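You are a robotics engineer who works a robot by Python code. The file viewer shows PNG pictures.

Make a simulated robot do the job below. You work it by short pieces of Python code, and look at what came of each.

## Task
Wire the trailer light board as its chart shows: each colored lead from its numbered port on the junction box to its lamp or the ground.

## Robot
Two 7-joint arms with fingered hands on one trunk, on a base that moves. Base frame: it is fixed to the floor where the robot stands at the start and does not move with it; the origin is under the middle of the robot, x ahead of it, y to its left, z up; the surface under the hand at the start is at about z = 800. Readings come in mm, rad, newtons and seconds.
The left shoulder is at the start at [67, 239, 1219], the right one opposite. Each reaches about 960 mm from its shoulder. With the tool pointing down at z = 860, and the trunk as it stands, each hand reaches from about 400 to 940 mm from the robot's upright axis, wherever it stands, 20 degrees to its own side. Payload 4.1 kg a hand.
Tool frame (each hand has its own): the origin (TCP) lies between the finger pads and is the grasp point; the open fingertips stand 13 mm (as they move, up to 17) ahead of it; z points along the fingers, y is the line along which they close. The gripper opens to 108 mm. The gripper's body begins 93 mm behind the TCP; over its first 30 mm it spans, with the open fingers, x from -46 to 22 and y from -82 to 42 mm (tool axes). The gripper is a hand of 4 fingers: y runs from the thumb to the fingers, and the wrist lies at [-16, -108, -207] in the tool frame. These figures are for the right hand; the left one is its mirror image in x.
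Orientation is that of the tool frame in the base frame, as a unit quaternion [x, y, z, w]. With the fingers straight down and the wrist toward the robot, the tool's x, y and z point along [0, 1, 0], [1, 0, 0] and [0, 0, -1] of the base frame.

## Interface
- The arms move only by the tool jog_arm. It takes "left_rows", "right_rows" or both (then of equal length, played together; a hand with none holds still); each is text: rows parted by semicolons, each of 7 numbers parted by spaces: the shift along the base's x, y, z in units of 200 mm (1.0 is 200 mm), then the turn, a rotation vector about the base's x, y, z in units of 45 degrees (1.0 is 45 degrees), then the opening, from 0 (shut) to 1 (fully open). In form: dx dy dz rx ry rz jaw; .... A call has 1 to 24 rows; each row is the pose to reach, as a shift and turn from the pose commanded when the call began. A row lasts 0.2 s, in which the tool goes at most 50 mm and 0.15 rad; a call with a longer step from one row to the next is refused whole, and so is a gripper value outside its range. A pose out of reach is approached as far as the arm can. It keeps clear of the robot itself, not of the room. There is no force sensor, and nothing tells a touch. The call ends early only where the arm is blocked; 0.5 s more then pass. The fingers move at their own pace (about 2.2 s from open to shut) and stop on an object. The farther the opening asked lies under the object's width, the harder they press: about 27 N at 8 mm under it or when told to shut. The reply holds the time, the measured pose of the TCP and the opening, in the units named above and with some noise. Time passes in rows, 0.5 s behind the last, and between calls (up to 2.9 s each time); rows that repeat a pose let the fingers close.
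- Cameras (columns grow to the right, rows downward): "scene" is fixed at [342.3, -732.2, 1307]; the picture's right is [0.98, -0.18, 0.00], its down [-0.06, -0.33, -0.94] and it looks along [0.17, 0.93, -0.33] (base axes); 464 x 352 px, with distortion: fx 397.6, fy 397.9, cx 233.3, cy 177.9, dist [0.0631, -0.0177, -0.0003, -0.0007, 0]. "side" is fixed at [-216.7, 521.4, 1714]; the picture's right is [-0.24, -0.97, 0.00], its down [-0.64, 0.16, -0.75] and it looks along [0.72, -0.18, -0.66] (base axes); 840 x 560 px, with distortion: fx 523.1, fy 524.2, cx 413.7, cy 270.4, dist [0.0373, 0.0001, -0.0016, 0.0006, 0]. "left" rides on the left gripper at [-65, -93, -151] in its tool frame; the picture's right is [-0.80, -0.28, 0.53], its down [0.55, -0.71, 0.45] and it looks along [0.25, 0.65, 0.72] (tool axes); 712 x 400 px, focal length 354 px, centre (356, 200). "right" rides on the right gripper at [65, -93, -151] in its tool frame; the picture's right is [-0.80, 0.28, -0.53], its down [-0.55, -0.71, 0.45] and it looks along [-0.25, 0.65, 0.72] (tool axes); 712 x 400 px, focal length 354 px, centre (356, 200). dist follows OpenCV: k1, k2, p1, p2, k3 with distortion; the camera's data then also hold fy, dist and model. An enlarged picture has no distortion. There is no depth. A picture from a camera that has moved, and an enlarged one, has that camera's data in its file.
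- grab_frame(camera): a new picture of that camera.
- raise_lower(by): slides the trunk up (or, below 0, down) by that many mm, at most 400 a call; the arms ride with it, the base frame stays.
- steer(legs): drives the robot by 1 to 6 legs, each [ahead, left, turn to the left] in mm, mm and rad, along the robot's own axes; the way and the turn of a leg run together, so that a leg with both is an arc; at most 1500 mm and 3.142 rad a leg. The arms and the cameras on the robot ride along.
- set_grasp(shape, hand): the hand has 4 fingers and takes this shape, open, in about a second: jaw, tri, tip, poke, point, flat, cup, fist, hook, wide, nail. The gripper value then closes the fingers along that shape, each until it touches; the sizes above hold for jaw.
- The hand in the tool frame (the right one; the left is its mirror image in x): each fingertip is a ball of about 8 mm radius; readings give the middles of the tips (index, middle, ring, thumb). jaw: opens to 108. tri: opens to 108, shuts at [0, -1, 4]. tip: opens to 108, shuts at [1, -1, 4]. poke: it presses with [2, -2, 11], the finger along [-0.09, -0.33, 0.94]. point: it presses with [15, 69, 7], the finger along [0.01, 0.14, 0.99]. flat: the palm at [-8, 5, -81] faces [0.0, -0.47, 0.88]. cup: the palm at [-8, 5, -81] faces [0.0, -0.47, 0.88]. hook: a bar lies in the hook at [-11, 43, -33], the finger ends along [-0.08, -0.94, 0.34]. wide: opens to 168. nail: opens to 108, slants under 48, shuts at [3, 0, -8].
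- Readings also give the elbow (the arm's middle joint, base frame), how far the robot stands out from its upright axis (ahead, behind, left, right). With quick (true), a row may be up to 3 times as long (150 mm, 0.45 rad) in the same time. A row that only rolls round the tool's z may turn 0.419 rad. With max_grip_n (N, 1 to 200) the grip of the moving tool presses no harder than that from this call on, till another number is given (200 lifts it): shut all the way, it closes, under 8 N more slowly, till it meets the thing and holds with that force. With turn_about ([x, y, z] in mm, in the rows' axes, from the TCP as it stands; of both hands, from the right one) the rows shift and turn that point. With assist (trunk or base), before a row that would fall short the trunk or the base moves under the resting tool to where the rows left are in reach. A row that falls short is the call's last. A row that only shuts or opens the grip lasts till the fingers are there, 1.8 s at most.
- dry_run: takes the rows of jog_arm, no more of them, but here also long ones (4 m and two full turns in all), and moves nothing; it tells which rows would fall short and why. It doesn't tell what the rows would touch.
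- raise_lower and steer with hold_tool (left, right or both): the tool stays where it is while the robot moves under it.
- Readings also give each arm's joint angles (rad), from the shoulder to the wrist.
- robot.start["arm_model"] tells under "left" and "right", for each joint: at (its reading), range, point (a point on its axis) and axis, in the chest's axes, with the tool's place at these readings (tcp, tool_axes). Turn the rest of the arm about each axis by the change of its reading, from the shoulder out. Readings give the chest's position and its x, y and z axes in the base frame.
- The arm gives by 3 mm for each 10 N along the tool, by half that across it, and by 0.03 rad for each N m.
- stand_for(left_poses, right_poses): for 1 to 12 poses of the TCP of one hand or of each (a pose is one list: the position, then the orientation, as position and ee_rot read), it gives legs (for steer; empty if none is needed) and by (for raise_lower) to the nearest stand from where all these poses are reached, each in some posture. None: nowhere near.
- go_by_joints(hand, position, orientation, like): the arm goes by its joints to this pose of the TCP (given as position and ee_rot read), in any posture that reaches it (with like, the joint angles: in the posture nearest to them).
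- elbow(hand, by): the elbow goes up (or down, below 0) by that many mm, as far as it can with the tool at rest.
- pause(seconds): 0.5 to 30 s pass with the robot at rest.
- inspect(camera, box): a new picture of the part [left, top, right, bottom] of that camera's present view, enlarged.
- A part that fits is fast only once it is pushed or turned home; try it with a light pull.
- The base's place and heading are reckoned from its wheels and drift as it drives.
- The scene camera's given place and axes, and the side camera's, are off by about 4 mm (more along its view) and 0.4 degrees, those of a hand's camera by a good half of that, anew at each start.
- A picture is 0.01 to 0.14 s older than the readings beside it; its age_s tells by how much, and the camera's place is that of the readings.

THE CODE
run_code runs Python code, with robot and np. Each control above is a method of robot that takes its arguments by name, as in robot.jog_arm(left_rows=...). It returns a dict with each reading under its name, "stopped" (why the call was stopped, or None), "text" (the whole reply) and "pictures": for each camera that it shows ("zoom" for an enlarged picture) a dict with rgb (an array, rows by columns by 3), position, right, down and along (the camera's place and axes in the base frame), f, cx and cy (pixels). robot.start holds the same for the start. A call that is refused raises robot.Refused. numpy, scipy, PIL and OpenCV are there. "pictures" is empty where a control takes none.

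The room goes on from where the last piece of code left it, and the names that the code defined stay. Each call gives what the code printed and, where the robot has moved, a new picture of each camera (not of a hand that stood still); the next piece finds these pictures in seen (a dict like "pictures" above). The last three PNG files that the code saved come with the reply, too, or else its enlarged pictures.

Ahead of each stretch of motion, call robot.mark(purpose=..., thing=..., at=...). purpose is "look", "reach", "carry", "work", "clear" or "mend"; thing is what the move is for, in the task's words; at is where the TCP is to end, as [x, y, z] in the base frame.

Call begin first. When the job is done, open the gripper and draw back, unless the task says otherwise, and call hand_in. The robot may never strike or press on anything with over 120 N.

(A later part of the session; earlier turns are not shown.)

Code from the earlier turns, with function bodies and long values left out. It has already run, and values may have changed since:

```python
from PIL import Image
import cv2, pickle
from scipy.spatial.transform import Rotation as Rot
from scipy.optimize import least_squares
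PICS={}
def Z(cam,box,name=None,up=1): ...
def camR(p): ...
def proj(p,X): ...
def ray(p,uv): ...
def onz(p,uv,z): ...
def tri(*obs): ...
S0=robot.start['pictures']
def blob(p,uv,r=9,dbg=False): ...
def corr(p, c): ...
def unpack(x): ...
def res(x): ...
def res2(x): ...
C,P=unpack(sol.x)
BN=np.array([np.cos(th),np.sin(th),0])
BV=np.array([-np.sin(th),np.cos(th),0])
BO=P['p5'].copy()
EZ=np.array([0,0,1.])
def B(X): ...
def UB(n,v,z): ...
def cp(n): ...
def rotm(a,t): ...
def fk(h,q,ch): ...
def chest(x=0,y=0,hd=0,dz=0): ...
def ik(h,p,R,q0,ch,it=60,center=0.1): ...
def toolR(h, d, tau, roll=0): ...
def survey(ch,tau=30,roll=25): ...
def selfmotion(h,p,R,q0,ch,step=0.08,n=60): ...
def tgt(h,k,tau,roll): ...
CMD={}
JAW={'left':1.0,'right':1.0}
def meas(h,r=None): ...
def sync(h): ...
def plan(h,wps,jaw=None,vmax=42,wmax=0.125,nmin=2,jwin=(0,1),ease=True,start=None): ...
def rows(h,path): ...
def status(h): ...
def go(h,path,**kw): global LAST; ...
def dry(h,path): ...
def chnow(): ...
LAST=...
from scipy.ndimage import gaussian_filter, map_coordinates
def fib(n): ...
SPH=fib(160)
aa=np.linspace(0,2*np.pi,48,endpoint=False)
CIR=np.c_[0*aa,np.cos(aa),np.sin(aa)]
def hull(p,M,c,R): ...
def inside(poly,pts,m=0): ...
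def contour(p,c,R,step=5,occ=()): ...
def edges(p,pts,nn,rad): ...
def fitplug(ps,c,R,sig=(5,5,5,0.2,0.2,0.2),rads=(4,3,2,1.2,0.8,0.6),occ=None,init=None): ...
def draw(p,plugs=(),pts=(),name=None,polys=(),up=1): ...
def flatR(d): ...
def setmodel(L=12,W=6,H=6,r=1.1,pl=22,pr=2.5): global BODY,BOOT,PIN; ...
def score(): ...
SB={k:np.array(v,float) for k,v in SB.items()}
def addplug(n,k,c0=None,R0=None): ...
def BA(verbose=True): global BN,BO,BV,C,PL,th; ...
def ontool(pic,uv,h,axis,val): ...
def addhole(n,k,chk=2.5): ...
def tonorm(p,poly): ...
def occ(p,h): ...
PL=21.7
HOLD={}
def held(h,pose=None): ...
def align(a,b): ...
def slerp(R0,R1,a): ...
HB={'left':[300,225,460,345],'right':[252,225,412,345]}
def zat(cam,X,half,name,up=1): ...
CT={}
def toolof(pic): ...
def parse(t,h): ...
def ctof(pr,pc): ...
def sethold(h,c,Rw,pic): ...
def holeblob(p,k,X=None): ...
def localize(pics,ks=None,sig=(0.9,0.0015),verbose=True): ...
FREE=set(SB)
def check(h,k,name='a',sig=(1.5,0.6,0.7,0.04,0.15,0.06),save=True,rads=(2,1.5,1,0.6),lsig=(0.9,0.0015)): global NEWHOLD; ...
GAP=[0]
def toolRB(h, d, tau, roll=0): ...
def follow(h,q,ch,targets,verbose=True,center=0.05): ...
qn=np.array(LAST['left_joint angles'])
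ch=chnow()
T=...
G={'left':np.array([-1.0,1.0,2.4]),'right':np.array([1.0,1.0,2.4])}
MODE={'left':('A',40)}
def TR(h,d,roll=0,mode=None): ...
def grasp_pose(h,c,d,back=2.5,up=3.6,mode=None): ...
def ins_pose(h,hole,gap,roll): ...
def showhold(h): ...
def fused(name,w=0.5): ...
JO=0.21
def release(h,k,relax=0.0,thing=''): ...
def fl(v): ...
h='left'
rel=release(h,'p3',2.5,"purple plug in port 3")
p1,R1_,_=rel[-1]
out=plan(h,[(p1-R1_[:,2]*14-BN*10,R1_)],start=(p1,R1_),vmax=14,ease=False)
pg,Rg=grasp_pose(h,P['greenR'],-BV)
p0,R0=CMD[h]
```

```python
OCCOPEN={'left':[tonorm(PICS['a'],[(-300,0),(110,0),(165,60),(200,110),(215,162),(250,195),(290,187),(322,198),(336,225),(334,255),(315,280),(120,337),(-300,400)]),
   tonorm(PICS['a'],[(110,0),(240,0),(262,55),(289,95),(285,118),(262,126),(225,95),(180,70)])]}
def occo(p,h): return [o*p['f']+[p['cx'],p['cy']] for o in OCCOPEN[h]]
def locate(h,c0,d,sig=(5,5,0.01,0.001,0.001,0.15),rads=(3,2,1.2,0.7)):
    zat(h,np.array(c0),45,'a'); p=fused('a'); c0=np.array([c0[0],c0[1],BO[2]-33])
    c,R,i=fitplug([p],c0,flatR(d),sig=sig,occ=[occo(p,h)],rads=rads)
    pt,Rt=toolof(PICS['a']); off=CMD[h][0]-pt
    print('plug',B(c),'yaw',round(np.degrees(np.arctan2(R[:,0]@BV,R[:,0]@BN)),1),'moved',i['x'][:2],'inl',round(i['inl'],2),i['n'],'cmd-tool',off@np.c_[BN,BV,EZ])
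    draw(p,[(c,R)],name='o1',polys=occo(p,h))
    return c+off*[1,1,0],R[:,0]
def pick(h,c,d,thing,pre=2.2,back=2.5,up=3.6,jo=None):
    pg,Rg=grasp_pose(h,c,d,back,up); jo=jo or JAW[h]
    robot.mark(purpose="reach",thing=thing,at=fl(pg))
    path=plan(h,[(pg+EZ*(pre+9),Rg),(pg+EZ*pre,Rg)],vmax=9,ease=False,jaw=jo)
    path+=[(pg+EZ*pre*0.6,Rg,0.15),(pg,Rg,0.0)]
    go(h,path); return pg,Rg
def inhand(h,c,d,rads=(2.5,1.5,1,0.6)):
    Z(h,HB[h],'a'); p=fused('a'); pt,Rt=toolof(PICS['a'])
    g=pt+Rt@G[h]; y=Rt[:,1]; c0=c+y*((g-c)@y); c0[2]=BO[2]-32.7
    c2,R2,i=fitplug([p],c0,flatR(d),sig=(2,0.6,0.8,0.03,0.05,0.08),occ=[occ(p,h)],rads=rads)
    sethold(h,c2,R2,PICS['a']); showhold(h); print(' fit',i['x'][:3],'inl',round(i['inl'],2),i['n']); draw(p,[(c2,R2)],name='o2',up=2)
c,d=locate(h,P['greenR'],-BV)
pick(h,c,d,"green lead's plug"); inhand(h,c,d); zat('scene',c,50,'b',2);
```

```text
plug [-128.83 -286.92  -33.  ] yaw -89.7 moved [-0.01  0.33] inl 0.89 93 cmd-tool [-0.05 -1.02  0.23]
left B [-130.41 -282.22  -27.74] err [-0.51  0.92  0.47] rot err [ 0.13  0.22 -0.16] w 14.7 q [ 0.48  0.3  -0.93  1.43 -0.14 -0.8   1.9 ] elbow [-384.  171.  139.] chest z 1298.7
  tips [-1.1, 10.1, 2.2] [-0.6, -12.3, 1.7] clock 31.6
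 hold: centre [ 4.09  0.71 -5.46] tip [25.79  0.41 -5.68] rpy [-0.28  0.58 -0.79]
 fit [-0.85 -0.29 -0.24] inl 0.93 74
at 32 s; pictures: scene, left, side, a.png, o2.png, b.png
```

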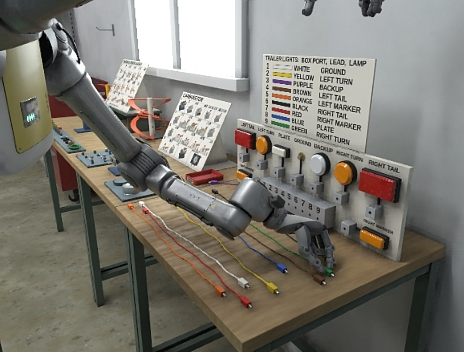

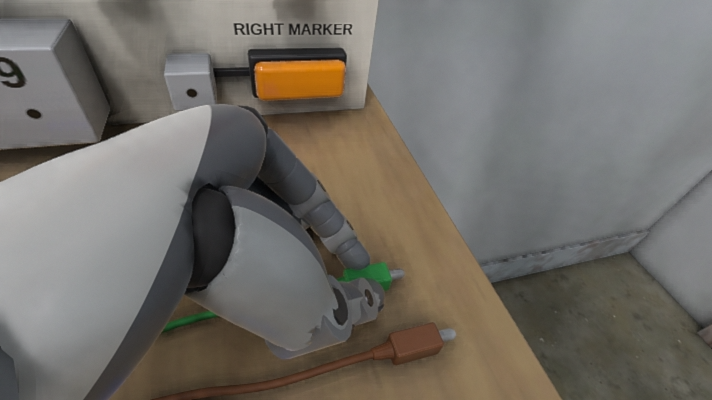

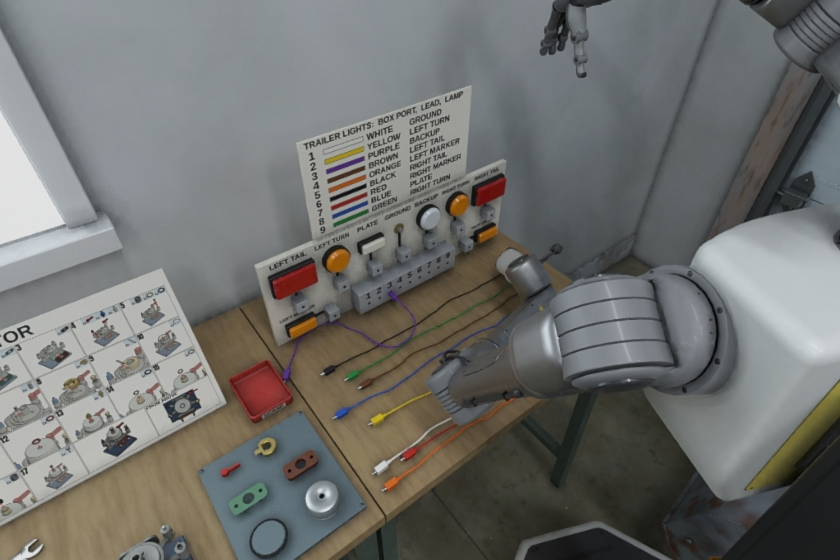

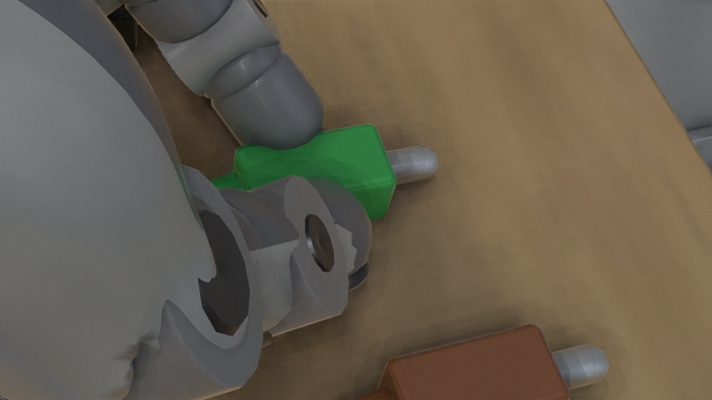

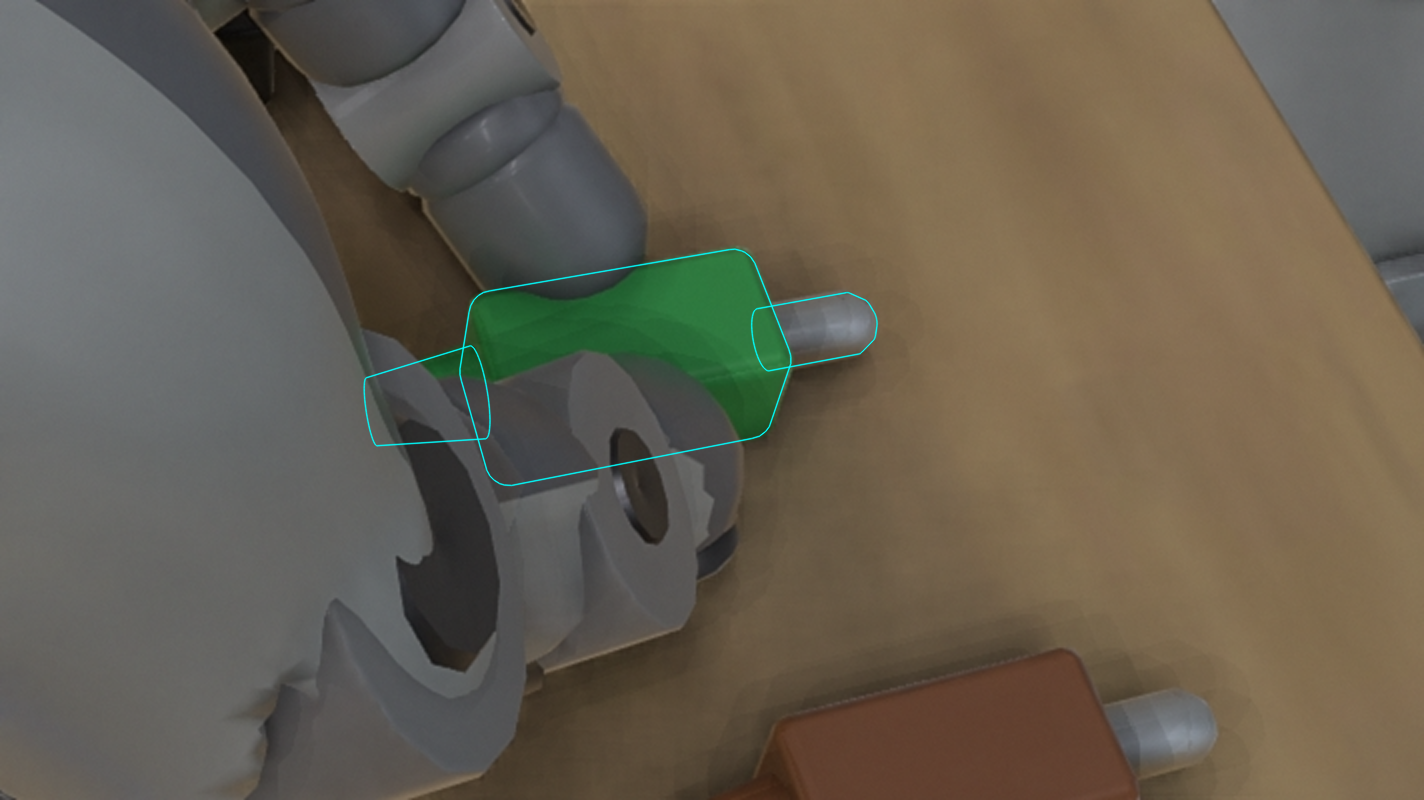

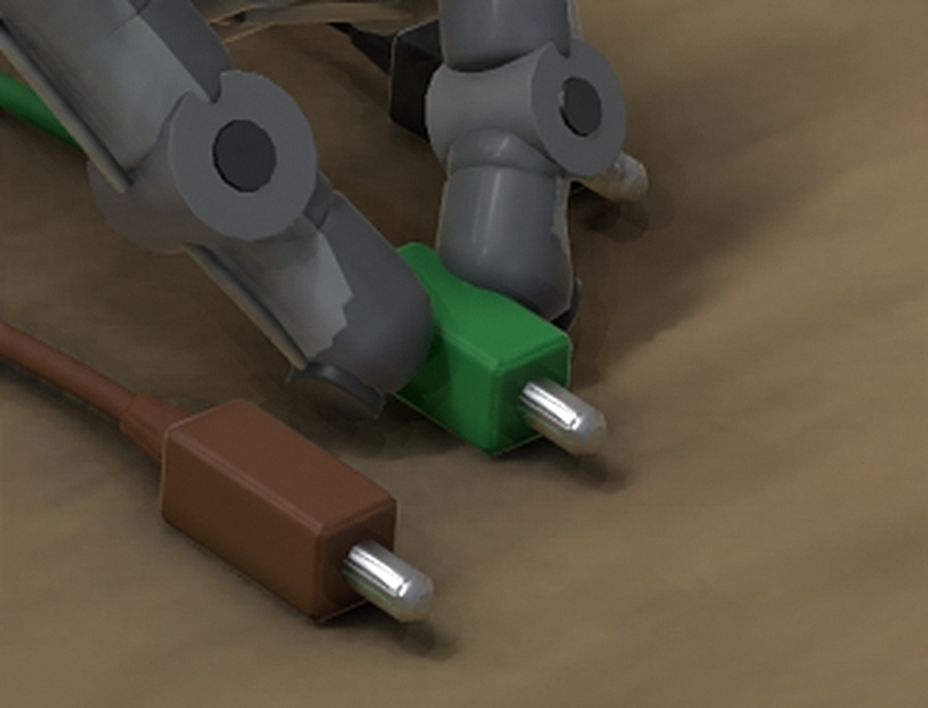

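```python
def carry(h,k,roll,vias,thing,gap=7,lift=25,vmax=36):
    pi_,Ri=ins_pose(h,P[k],gap,roll); p0,R0=CMD[h]
    wps=[(p0+EZ*lift,R0)]+[(UB(*v[:3]),slerp(R0,Ri,v[3])) for v in vias]+[(pi_-BN*22+EZ*3,Ri),(pi_,Ri)]
    path=plan(h,wps,vmax=vmax)
    r=robot.dry_run(**{h+'_rows':rows(h,path if len(path)<=24 else [path[int(round(i))] for i in np.linspace(0,len(path)-1,24)])})
    if 'every row' not in r['text']: print(r['text']); return False
    robot.mark(purpose="carry",thing=thing,at=fl(pi_)); GAP[0]=gap
    return go(h,path)
carry(h,'RTURN',20,[(-125,-255,60,0.35)],"green lead to the right turn lamp")
c2,R2,tip=check(h,'RTURN',sig=(1,0.5,0.6,0.04,0.1,0.05)); zat('scene',P['RTURN'],70,'b',2);
```

```text
left B [ -20.75 -172.12   77.96] err [ 0.09 -1.25 -1.39] rot err [ 0.07  0.18 -0.26] w 13.2 q [ 0.7  -0.01 -0.49  1.21 -0.35 -1.8   2.85] elbow [-379.   32.  176.] chest z 1298.8
  tips [-1.1, 10.1, 2.2] [-0.9, -11.2, 2.0] clock 36.3
 loc ['RTURN', 'RTURN'] [ 0.97  0.69 -0.22] [-0.02  0.02 -0.  ] res 0.06
tip [-4.3  -0.81  0.37] axis [ 1.   -0.02 -0.  ] slip [ 0.56 -0.09  0.13] [ 0.43  0.32 -0.7 ] inl 0.87 76 tool-cmd [ 2.15 -0.35  0.22]
at 36 s; pictures: scene, left, side, w.png, o1.png, b.png
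```

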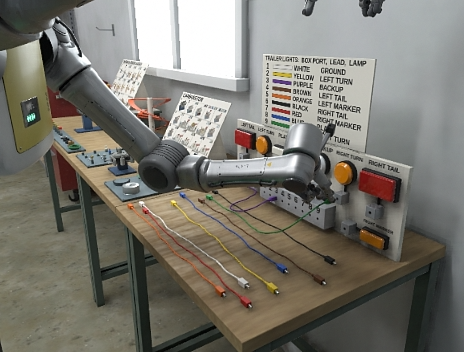

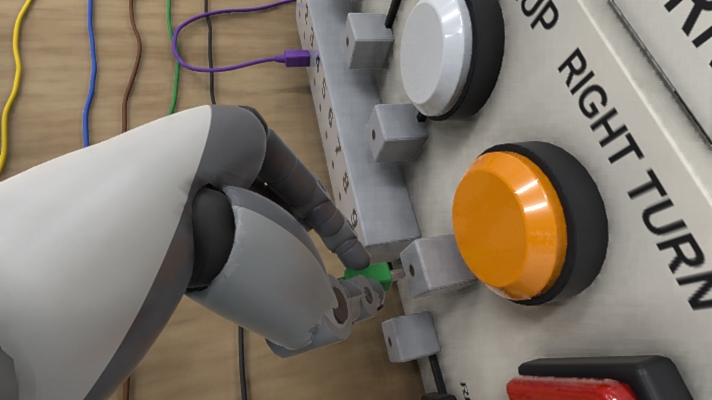

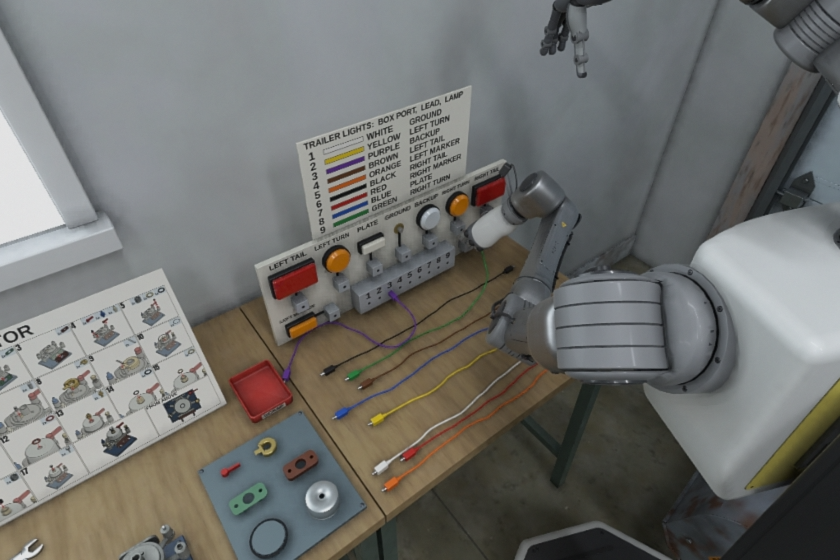

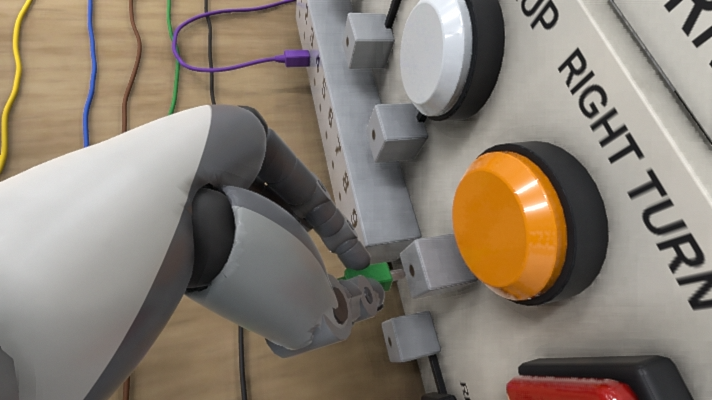

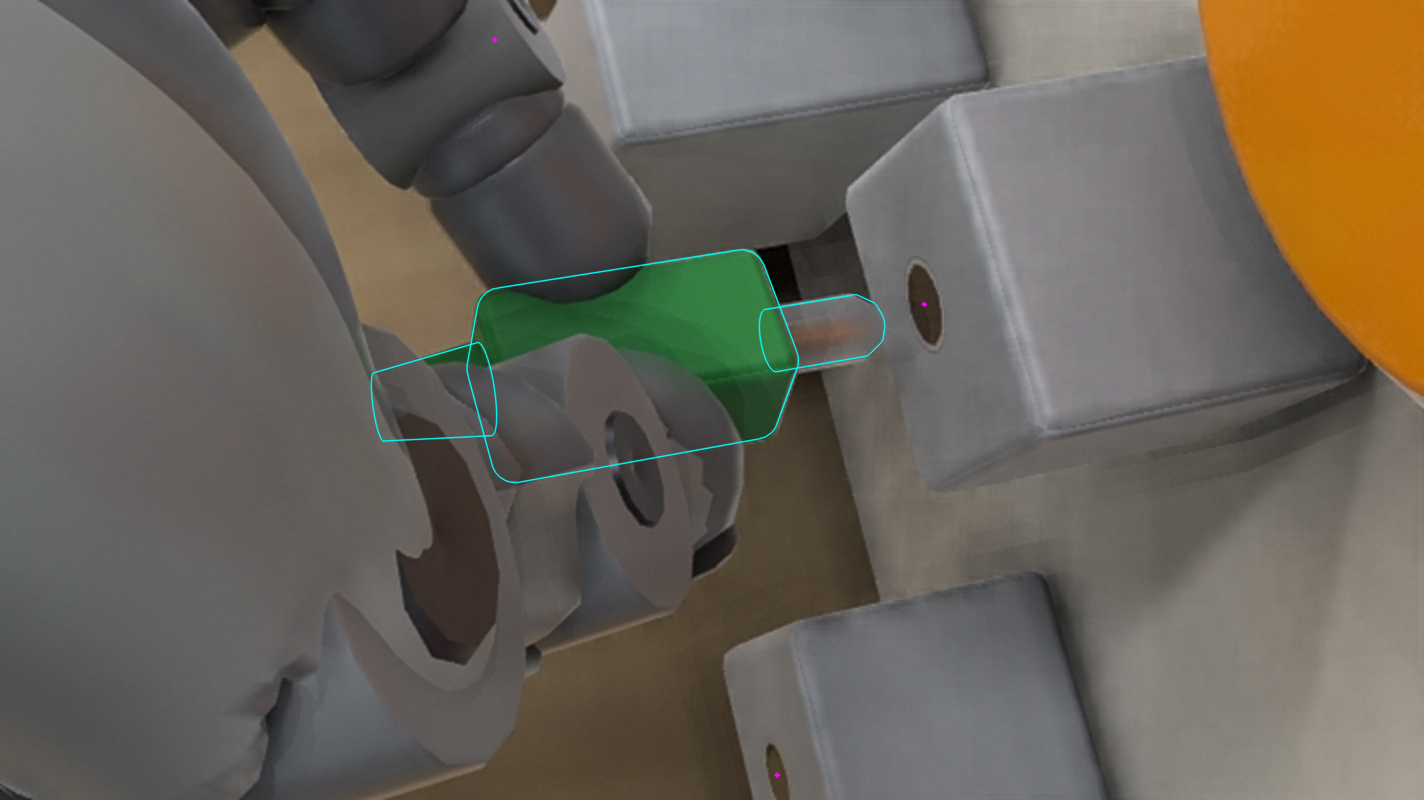

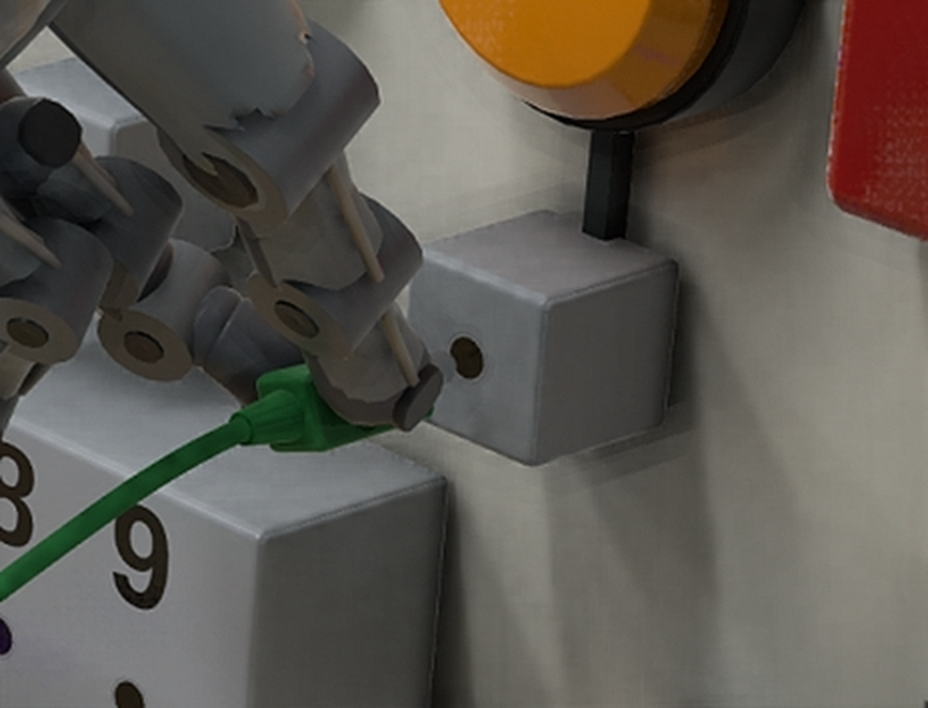

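```python
FING=[[((-0.9,-11.2,2.0),8.8),((0,-27,-14),11.5)],[((0,-27,-14),12),((1,-41,-52),16)],[((1,-41,-52),16),((0,-45,-100),18)],
      [((-1.1,10.1,2.4),7.8),((-2.5,21,-13),9.5)],[((-2.5,21,-13),9.5),((-4.5,31,-39),10.5)],[((-4.5,31,-39),10.5),((-9,20,-85),11)],
      [((10,-3,-55),9),((10,8,-38),10)],[((10,8,-38),10),((10,32,-38),10)],[((27,-5,-62),9),((28,8,-42),10)],[((28,8,-42),10),((28,32,-42),10)]]
def focc(p,h,pose):
    s=np.array([1 if h=='left' else -1,1,1]); out=[]
    for (a,ra),(b,rb) in FING:
        out.append(hull(p,np.r_[np.array(a)*s+ra*SPH,np.array(b)*s+rb*SPH],*pose)[0])
    return out
def check(h,k,sig=(1.5,0.6,0.7,0.04,0.15,0.06),rads=(2,1.5,1,0.6),lsig=(0.9,0.0015),others=('scene',),show=True):
    global NEWHOLD
    Z(h,HB[h],'a'); Z(h,[0,0,712,400],'w')
    pl,pw=localize([cp('a'),cp('w')],[x for x in FREE if x!=k or GAP[0]>3],sig=lsig)
    Rc=camR(pl).T@camR(cp('a')); p,R=toolof(PICS['a']); pose=(pl['position']+Rc@(p-cp('a')['position']),Rc@R)
    c,R=held(h,pose); tipn=B(c+R[:,0]*PL)[0]-SB[k][0]
    def hid(pp): return [hull(pp,np.concatenate([[max(13.5,PL-tipn-2.5),0,0]+4*CIR,[PL+2,0,0]+4*CIR]),c,R)[0]] if tipn>-1.5 else []
    pics=[pl]; oc=[occ(pl,h)+hid(pl)]
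    c2,R2,i=fitplug(pics,c,R,sig=sig,occ=oc,rads=rads)
    def rep(t): 
        tip=B(c2+R2[:,0]*PL)-SB[k]; print(t,'tip',tip,'axis',R2[:,0]@np.c_[BN,BV,EZ],'slip',i['x'][:3],np.degrees(i['x'][3:]).round(1),'inl',round(i['inl'],2),i['n']); return tip
    tip=rep('hand')
    if others:
        for cam in others:
            zat(cam,P[k]-BN*12,55,'b'+cam); ps=cp('b'+cam); pics.append(ps); oc.append(focc(ps,h,pose)+hid(ps))
        c2,R2,i=fitplug(pics,c,R,sig=np.array(sig)*[1,1.3,1.6,1,1,1],occ=oc,rads=rads[1:],init=i['x']); tip=rep('both')
    print(' tool-cmd',B(pose[0])-B(CMD[h][0]))
    ims=[draw(pp,[(c2,R2)],pts=[P[x] for x in SB if (P[x]-pp['position'])@pp['along']>40],up=2 if pp['cam']!='side' else 1) for pp in pics]
    ims[0]=ims[0][100:740,250:1150]; ims=[cv2.resize(m,None,fx=640/m.shape[0],fy=640/m.shape[0]) for m in ims]
    for n_ in ['a','w']+['b'+cam for cam in others]:
        try: os.remove(n_+'.png')
        except: pass
    Image.fromarray(np.hstack(ims)).save('o1.png')
    NEWHOLD=(pose[1].T@(c2-pose[0]),pose[1].T@R2)
    return c2,R2,tip
import os
def push(h,k,tip,roll,thing,over=3.2,bias=1.5):
    p0,R0=CMD[h]; s=1 if h=='right' else -1
    dn=-(TR(h,BN,roll)@TR(h,BN,0).T@EZ)
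    cor=-BV*tip[1]-EZ*tip[2]; path=[]
    ts=[t for t in(-1.5,) if t>tip[0]+0.5]+[1.5,4.5,7.5,10.5,10+over]
    for t in ts: path.append((p0+cor+BN*(t-tip[0])+dn*bias*np.clip(t/7,0,1),R0,0))
    robot.mark(purpose="work",thing=thing,at=fl(path[-1][0])); GAP[0]=0
    return go(h,path)
c2,R2,tip=check(h,'RTURN',sig=(1,0.5,0.6,0.04,0.1,0.05)); HOLD[h]=NEWHOLD
```

```text
loc ['RTURN', 'RTURN'] [ 0.98  0.7  -0.22] [-0.02  0.02 -0.  ] res 0.072
hand tip [-4.3  -0.82  0.37] axis [ 1.   -0.02 -0.  ] slip [ 0.56 -0.09  0.13] [ 0.4  0.3 -0.7] inl 0.86 76
both tip [-4.22 -0.81  0.67] axis [ 1.   -0.02  0.03] slip [ 0.65  0.07 -0.19] [ 0.4 -1.3 -1.4] inl 0.88 112
 tool-cmd [ 2.15 -0.36  0.21]
at 36 s; pictures: o1.png
```

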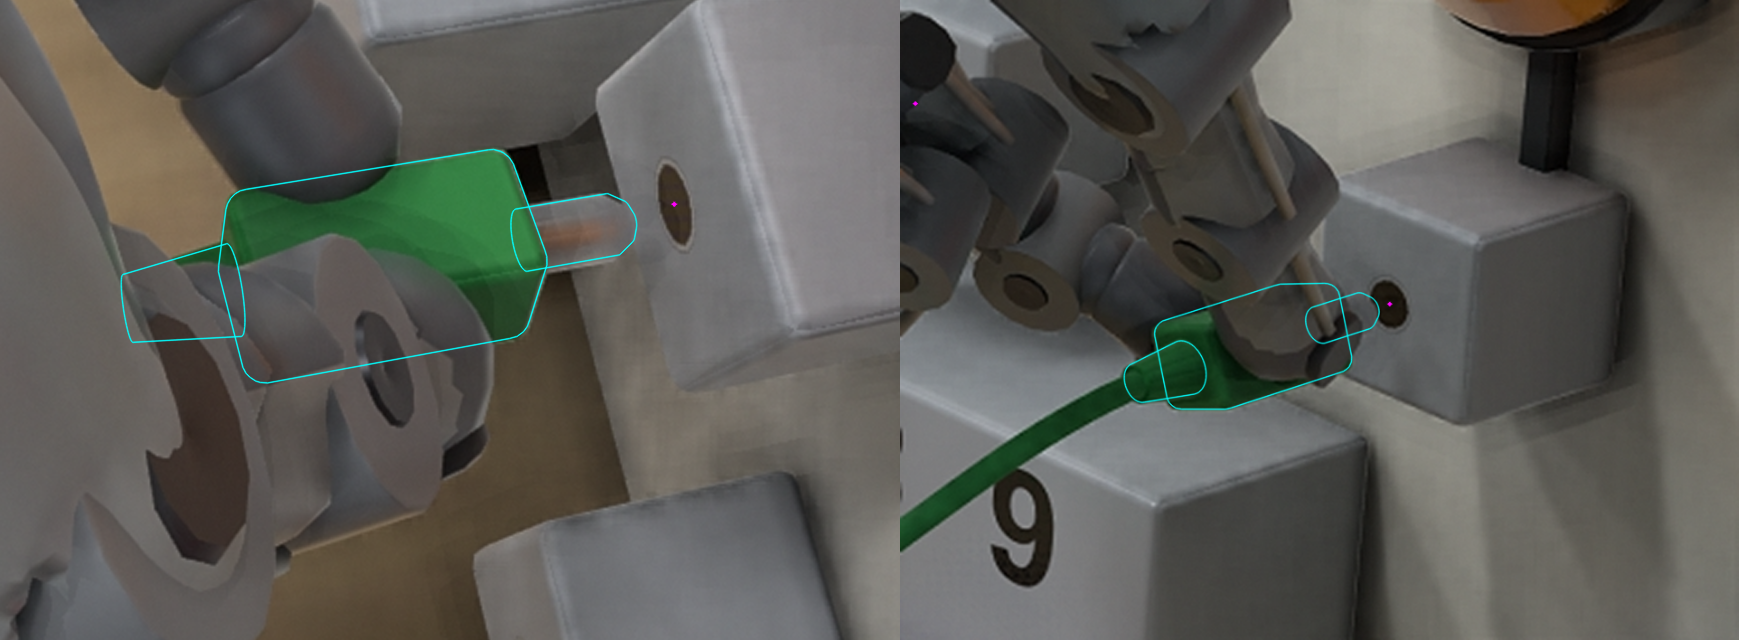

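```python
push(h,'RTURN',tip,20,"green plug into the right turn socket")
c2,R2,tip=check(h,'RTURN')
```

```text
left B [  -6.52 -171.05   77.66] err [-3.11 -0.48  0.39] rot err [-0.04  0.15 -0.3 ] w 13.3 q [ 0.72 -0.   -0.47  1.15 -0.33 -1.77  2.85] elbow [-371.   27.  186.] chest z 1298.4
  tips [-1.1, 10.1, 2.2] [-0.9, -11.2, 2.0] clock 38.0
 no holes
hand tip [ 8.84  1.7  -0.59] axis [ 1.   -0.01  0.03] slip [-0.5   0.01 -0.04] [-0.3 -0.5  0.4] inl 0.98 41
both tip [ 9.01  1.9  -1.11] axis [ 1.   -0.    0.03] slip [-0.34  0.12 -0.37] [ 0.7 -0.3  1.1] inl 0.83 82
 tool-cmd [-1.7   1.65  0.99]
at 38 s; pictures: scene, left, side, o1.png
```

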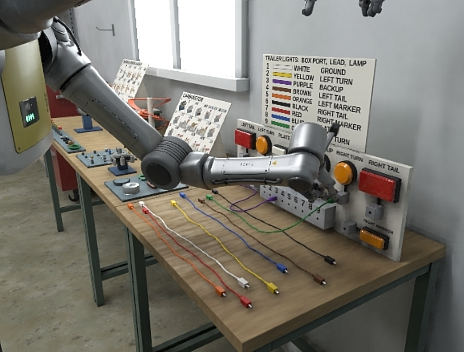

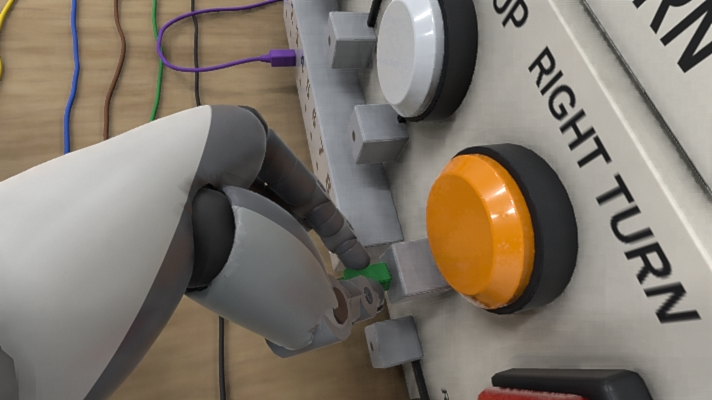

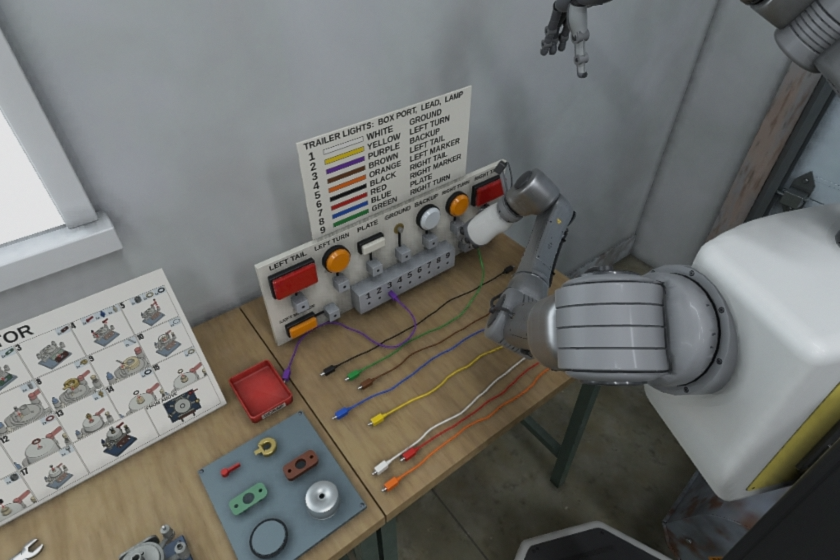

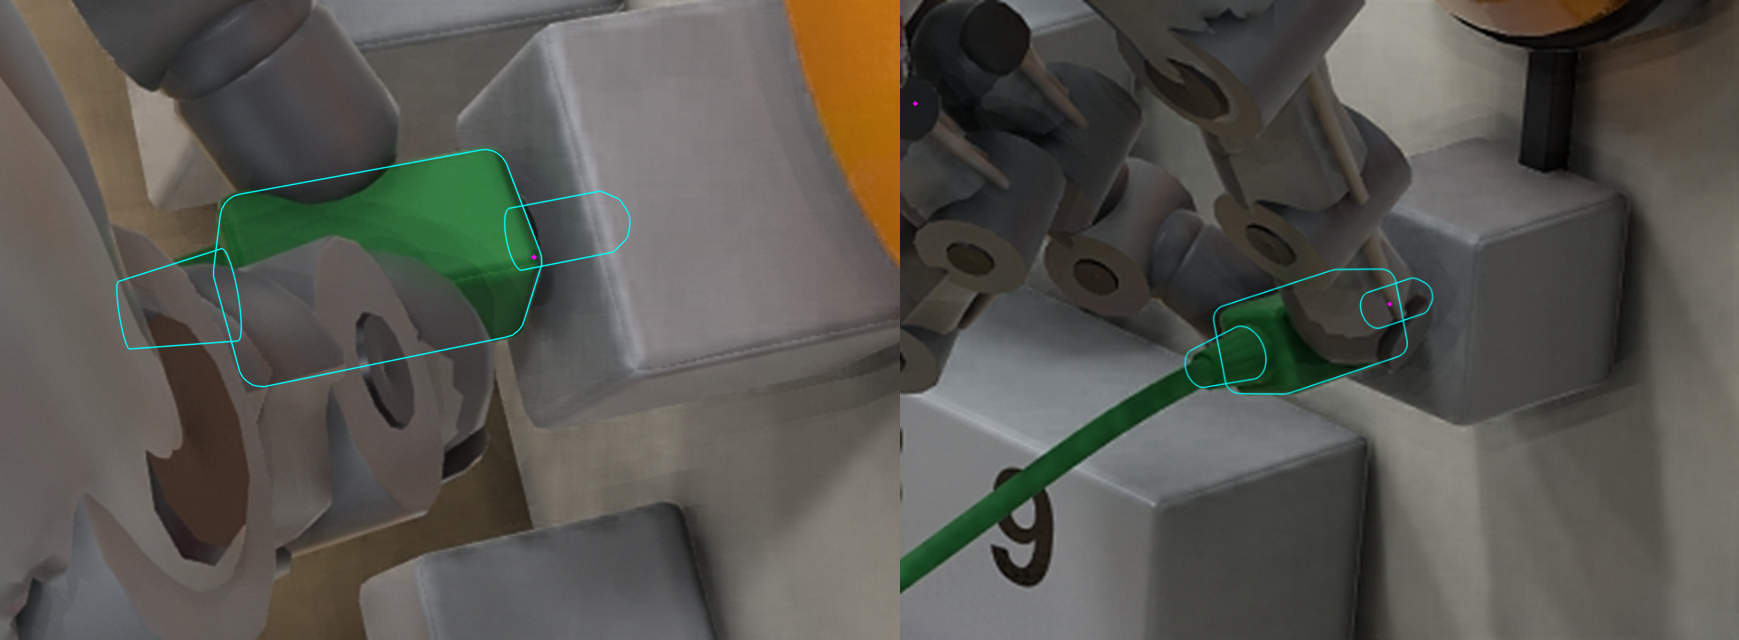

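```python
def holepics(h,ks,maxn=5):
    w=cp(Z(h,[0,0,712,400])); out=[]
    cand=[]
    for k in ks:
        if (P[k]-w['position'])@w['along']<40: continue
        uv=proj(w,P[k])
        if not(12<uv[0,0]<700 and 12<uv[0,1]<388) or any(inside(o,uv,4)[0] for o in handocc(w,h)): continue
        cand.append((np.linalg.norm(P[k]-CMD[h][0]),k,uv[0]))
    for _,k,(u,v) in sorted(cand,key=lambda t:t[0])[:maxn]:
        u=np.clip(u,60,652); v=np.clip(v,34,366); out.append((cp(Z(h,[u-60,v-34,u+60,v+34])),k))
    return out
HANDPOLY=tonorm(S0['left'],[(-50,200),(0,180),(210,104),(255,106),(300,150),(345,205),(370,262),(388,300),(385,325),(280,360),(185,297),(110,400),(-50,400)])
def handocc(p,h): return [HANDPOLY*[1 if h=='left' else -1,1]*p['f']+[p['cx'],p['cy']]]
def holeblob(p,k,thr=0.09):
    X=P[k]; uv=proj(p,X)[0]; sc_=p['f']/((X-p['position'])@p['along']); H,W=p['rgb'].shape[:2]
    if not(0<uv[0]<W and 0<uv[1]<H): return None
    ring=lambda r:proj(p,X+r*(np.outer(np.cos(aa),BV)+np.outer(np.sin(aa),EZ)))
    r0,r1,r2=ring(1.2),ring(2.2),ring(4.6); g=gaussian_filter(p['rgb'].astype(float)[...,1:].mean(2),0.7)
    if min(r1[:,0].min(),r1[:,1].min(),W-r1[:,0].max(),H-r1[:,1].max())<-1: return None
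    m=int(3.5*sc_); st=max(1,m//20); dx,dy=np.meshgrid(np.arange(-m,m+1,st),np.arange(-m,m+1,st))
    smp=lambda r:map_coordinates(g,[r[:,1][:,None,None]+dy-0.5,r[:,0][:,None,None]+dx-0.5],order=1,mode='nearest')
    ins=np.maximum(smp(r0).mean(0),np.percentile(smp(r1),85,axis=0)); out=np.percentile(smp(r2),10,axis=0); S=(out-ins)/(out+ins)
    j=np.unravel_index(S.argmax(),S.shape)
    if S[j]<thr: return None
    d=np.array([dx[j],dy[j]],float); lo,hi=ins[j],out[j]
    for _ in range(3):
        mk=np.zeros((H,W),np.uint8); cv2.fillConvexPoly(mk,np.round(ring(3.9)+d-0.5).astype(np.int32),1)
        w=np.clip((lo+(hi-lo)*0.7-g)/((hi-lo)*0.3),0,1)*mk; ys,xs=np.nonzero(w); ww=w[ys,xs]
        d=np.array([(xs*ww).sum(),(ys*ww).sum()])/ww.sum()+0.5-uv
    return uv+d
def locx(h,ks,sig=(0.9,0.0015)):
    ob=[]
    for p,k in holepics(h,ks):
        b=holeblob(p,k)
        if b is not None: ob.append((p,k,b,p['f']/((P[k]-p['position'])@p['along'])))
    if not ob: print(' no holes'); return np.zeros(6)
    def f(x): return np.r_[np.concatenate([(proj(corr(p,x),P[k])[0]-b)/s/0.15 for p,k,b,s in ob]),x[:3]/sig[0],x[3:]/sig[1]]
    s=least_squares(f,np.zeros(6),x_scale=[1,1,1,.003,.003,.003],loss='soft_l1')
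    print(' loc',[o[1] for o in ob],s.x[:3],np.degrees(s.x[3:]),'res %.2f'%(np.abs(s.fun[:-6]).max()*0.15)); return s.x
def check(h,k,sig=(1.5,0.6,0.7,0.04,0.15,0.06),rads=(2,1.5,1,0.6),lsig=(0.9,0.0015),others=('scene',),extra=()):
    global NEWHOLD
    Z(h,HB[h],'a'); x=locx(h,[q for q in FREE if q!=k or GAP[0]>3],lsig); pl=corr(cp('a'),x)
    Rc=camR(pl).T@camR(cp('a')); p,R=toolof(PICS['a']); pose=(pl['position']+Rc@(p-cp('a')['position']),Rc@R)
    c,R=held(h,pose); tipn=B(c+R[:,0]*PL)[0]-SB[k][0]
    def hid(pp): return [hull(pp,np.concatenate([[max(13.5,PL-tipn-2.5),0,0]+4*CIR,[PL+2,0,0]+4*CIR]),c,R)[0]] if tipn>-1.5 else []
    pics=[pl]; oc=[occ(pl,h)+hid(pl)+[np.array(e,float) for e in extra]]
    c2,R2,i=fitplug(pics,c,R,sig=sig,occ=oc,rads=rads)
    def rep(t): 
        tip=B(c2+R2[:,0]*PL)-SB[k]; print(t,'tip',tip,'axis',R2[:,0]@np.c_[BN,BV,EZ],'slip',i['x'][:3],np.degrees(i['x'][3:]).round(1),'inl',round(i['inl'],2),i['n']); return tip
    tip=rep('hand')
    if others:
        for cam in others:
            zat(cam,P[k]-BN*12,55,'b'+cam); ps=cp('b'+cam); pics.append(ps); oc.append(focc(ps,h,pose)+hid(ps))
        c2,R2,i=fitplug(pics,c,R,sig=np.array(sig)*[1,1.3,1.6,1,1,1],occ=oc,rads=rads[1:],init=i['x']); tip=rep('both')
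    print(' tool-cmd',B(pose[0])-B(CMD[h][0]))
    ims=[draw(pp,[(c2,R2)],pts=[P[x] for x in SB if (P[x]-pp['position'])@pp['along']>40],up=2 if pp['cam']!='side' else 1) for pp in pics]
    ims[0]=ims[0][100:740,250:1150]; ims=[cv2.resize(m,None,fx=560/m.shape[0],fy=560/m.shape[0]) for m in ims]
    for n_ in ['a']+['b'+cam for cam in others]:
        try: os.remove(n_+'.png')
        except: pass
    Image.fromarray(np.hstack(ims)).save('o1.png')
    NEWHOLD=(pose[1].T@(c2-pose[0]),pose[1].T@R2)
    return c2,R2,tip
c2,R2,tip=check(h,'RTURN')
```

```text
loc ['RMARK', 'BACK', 'p6', 'GND', 'p5'] [ 0.66  1.37 -0.37] [-0.   -0.04 -0.07] res 0.07
hand tip [ 9.13  0.2  -0.54] axis [ 1.   -0.01  0.04] slip [-0.51 -0.02 -0.02] [-0.3 -0.9  0.2] inl 1.0 41
both tip [8.95 0.1  0.07] axis [ 1.   -0.01  0.04] slip [-0.67 -0.3   0.47] [-0.4 -1.1  0.2] inl 1.0 73
 tool-cmd [-1.4   0.13  0.87]
at 38 s; pictures: o1.png
```

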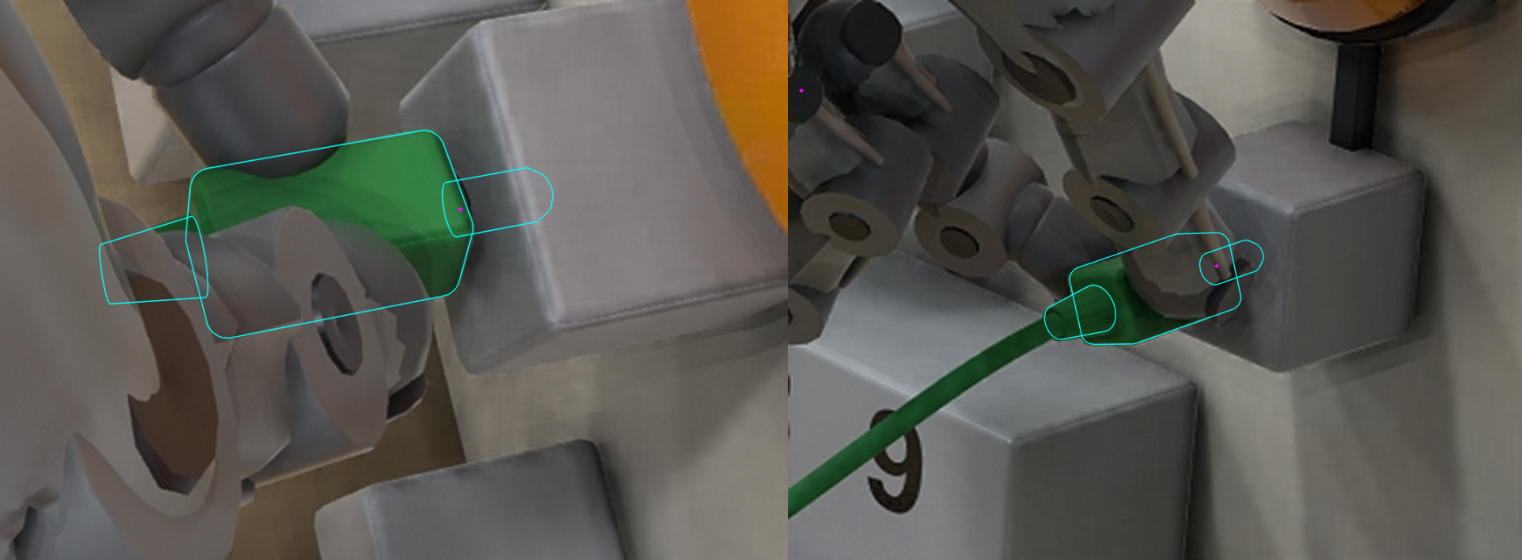

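```python
HOLD[h]=NEWHOLD; p0,R0=CMD[h]
go(h,[(p0+BN*1.2+EZ*0.5,R0,0),(p0+BN*2.2+EZ*0.7,R0,0)])
c2,R2,tip=check(h,'RTURN')
```

```text
left B [  -4.03 -170.8    79.66] err [-2.82 -0.23  1.69] rot err [ 0.01  0.14 -0.13] w 13.3 q [ 0.73 -0.   -0.47  1.15 -0.33 -1.76  2.85] elbow [-370.   26.  190.] chest z 1298.4
  tips [-1.1, 10.1, 2.2] [-0.9, -11.2, 2.0] clock 38.9
 loc ['RMARK', 'BACK', 'p6', 'GND', 'p5'] [0.75 1.3  0.43] [ 0.01 -0.02 -0.11] res 0.10
hand tip [ 9.87  0.07 -0.05] axis [ 1.   -0.02 -0.01] slip [-0.51 -0.03 -0.18] [-0.   3.   0.6] inl 1.0 39
both tip [9.81 0.07 0.45] axis [ 1.   -0.02  0.01] slip [-0.56 -0.1  -0.12] [0.3 1.9 0.3] inl 1.0 74
 tool-cmd [-2.18  0.37  1.41]
at 39 s; pictures: scene, side, o1.png
```

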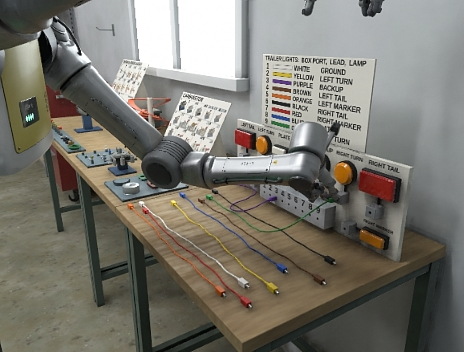

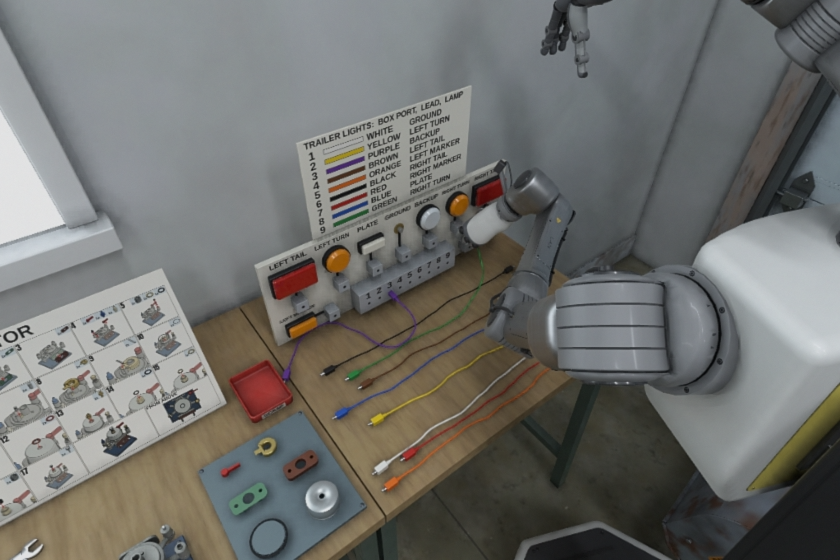

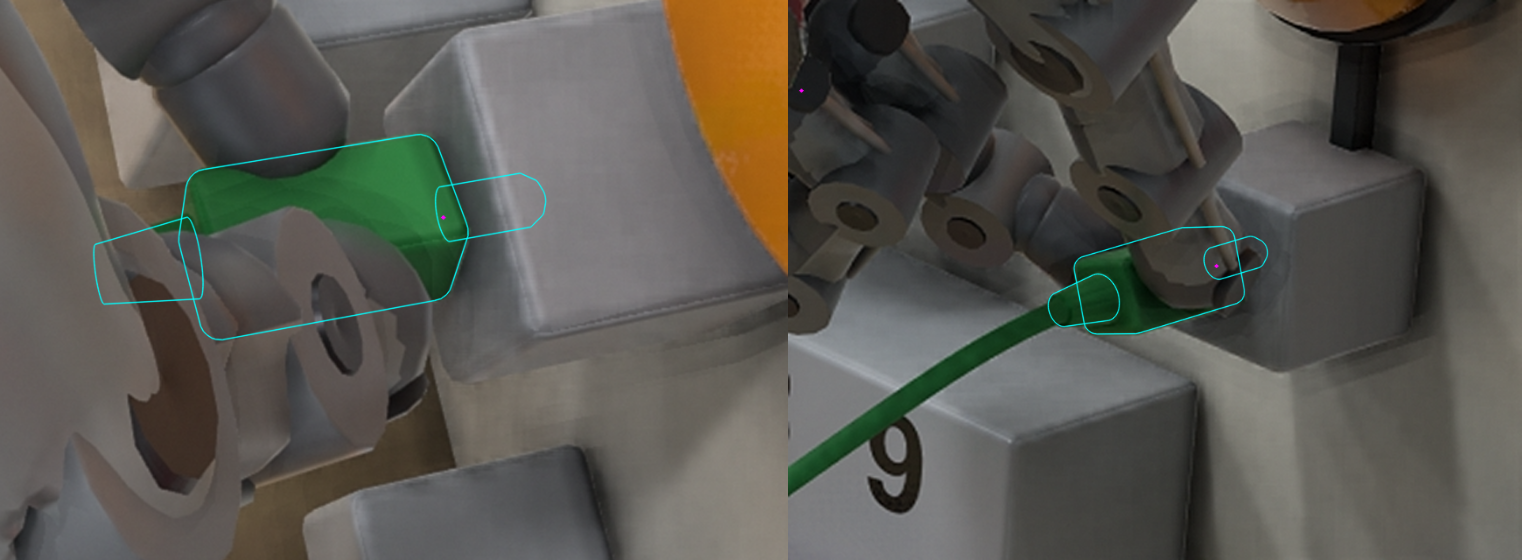

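```python
def letgo(h,k,thing,relax=-4.0,back=10,up=14,jo=JO):
    p0,R0=CMD[h]; p1=p0+BN*relax; FREE.discard(k); JAW[h]=jo
    p2=p1-R0[:,2]*up-BN*back
    robot.mark(purpose="clear",thing=thing,at=fl(p2))
    return go(h,[(p1,R0,0.0),(p1,R0,0.15),(p1,R0,jo)]+plan(h,[(p2,R0)],start=(p1,R0),vmax=14,ease=False))
def reach(h,c,d,vias,thing,hov=24,vmax=42,jaw=JO):
    pg,Rg=grasp_pose(h,c,d); p0,R0=CMD[h]
    wps=[(UB(*v[:3]),slerp(R0,Rg,v[3]) if np.isscalar(v[3]) else v[3]) for v in vias]+[(pg+EZ*hov-np.array(d)*4,Rg)]
    path=plan(h,wps,vmax=vmax,jaw=jaw)
    r=robot.dry_run(**{h+'_rows':rows(h,path if len(path)<=24 else [path[int(round(i))] for i in np.linspace(0,len(path)-1,24)])})
    if 'every row' not in r['text']: print(r['text']); return False
    robot.mark(purpose="reach",thing=thing,at=fl(pg))
    return go(h,path)
def seated(k,cams=('scene','side'),roll=0,name='o3',use=None):
    c=P[k]-BN*12; R=Rot.from_rotvec(BN*np.radians(roll)).as_matrix()@flatR(BN); pics=[]
    for cam in cams:
        zat(cam,c,45,'s_'); pics.append(cp('s_')); os.remove('s_.png')
    hid=[[hull(pp,np.concatenate([[12.5,0,0]+4*CIR,[PL+2,0,0]+4*CIR]),c,R)[0]] for pp in pics]
    u=use or range(len(pics))
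    c2,R2,i=fitplug([pics[j] for j in u],c,R,sig=(3,0.4,0.4,0.3,0.03,0.03),occ=[hid[j] for j in u],rads=(2,1.2,0.7))
    print(k,'depth %.2f'%(B(c2+R2[:,0]*PL)[0]-SB[k][0]),'off',i['x'][1:3],'rot',np.degrees(i['x'][3:])+[roll,0,0],'inl',round(i['inl'],2),i['n'])
    ims=[draw(pp,[(c2,R2)]) for pp in pics]; Image.fromarray(np.hstack([cv2.resize(m,None,fx=400/m.shape[0],fy=400/m.shape[0]) for m in ims])).save(name+'.png')
letgo(h,'RTURN',"green plug in the right turn socket")
reach(h,P['blackR'],-BV,[(-65,-215,100,0.3),(-92,-262,50,0.85)],"black lead's plug")
seated('RTURN',roll=-20); seated('p3',roll=-10,name='o2',use=[1])
c,d=locate(h,P['blackR'],-BV)
```

```text
left B [ -26.07 -165.43   87.56] err [-1.76  1.62 -0.45] rot err [ 0.17  0.2  -0.22] w 24.5 q [ 0.68 -0.01 -0.47  1.26 -0.36 -1.83  2.82] elbow [-381.   31.  175.] chest z 1298.9
  tips [-1.0, 18.8, 3.9] [0.8, -20.1, 2.8] clock 40.8
left B [ -88.08 -246.32   -5.04] err [ 2.02 -0.86 -0.83] rot err [-0.01  0.13 -0.03] w 24.5 q [ 0.55  0.44 -0.96  1.48 -0.01 -0.78  1.92] elbow [-349.  202.  166.] chest z 1296.8
  tips [-1.0, 18.8, 3.9] [1.1, -20.6, 3.0] clock 44.8
RTURN depth 9.84 off [ 0.33 -0.34] rot [-20.39  -0.81  -0.7 ] inl 1.0 202
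p3 depth 9.70 off [ 0.31 -0.1 ] rot [-10.27  -0.99  -0.21] inl 1.0 102
plug [ -89.33 -253.69  -33.  ] yaw -89.5 moved [-0.59 -0.23] inl 0.95 86 cmd-tool [-0.52  0.44  0.19]
at 45 s; pictures: scene, left, side, o2.png, a.png, o1.png
```

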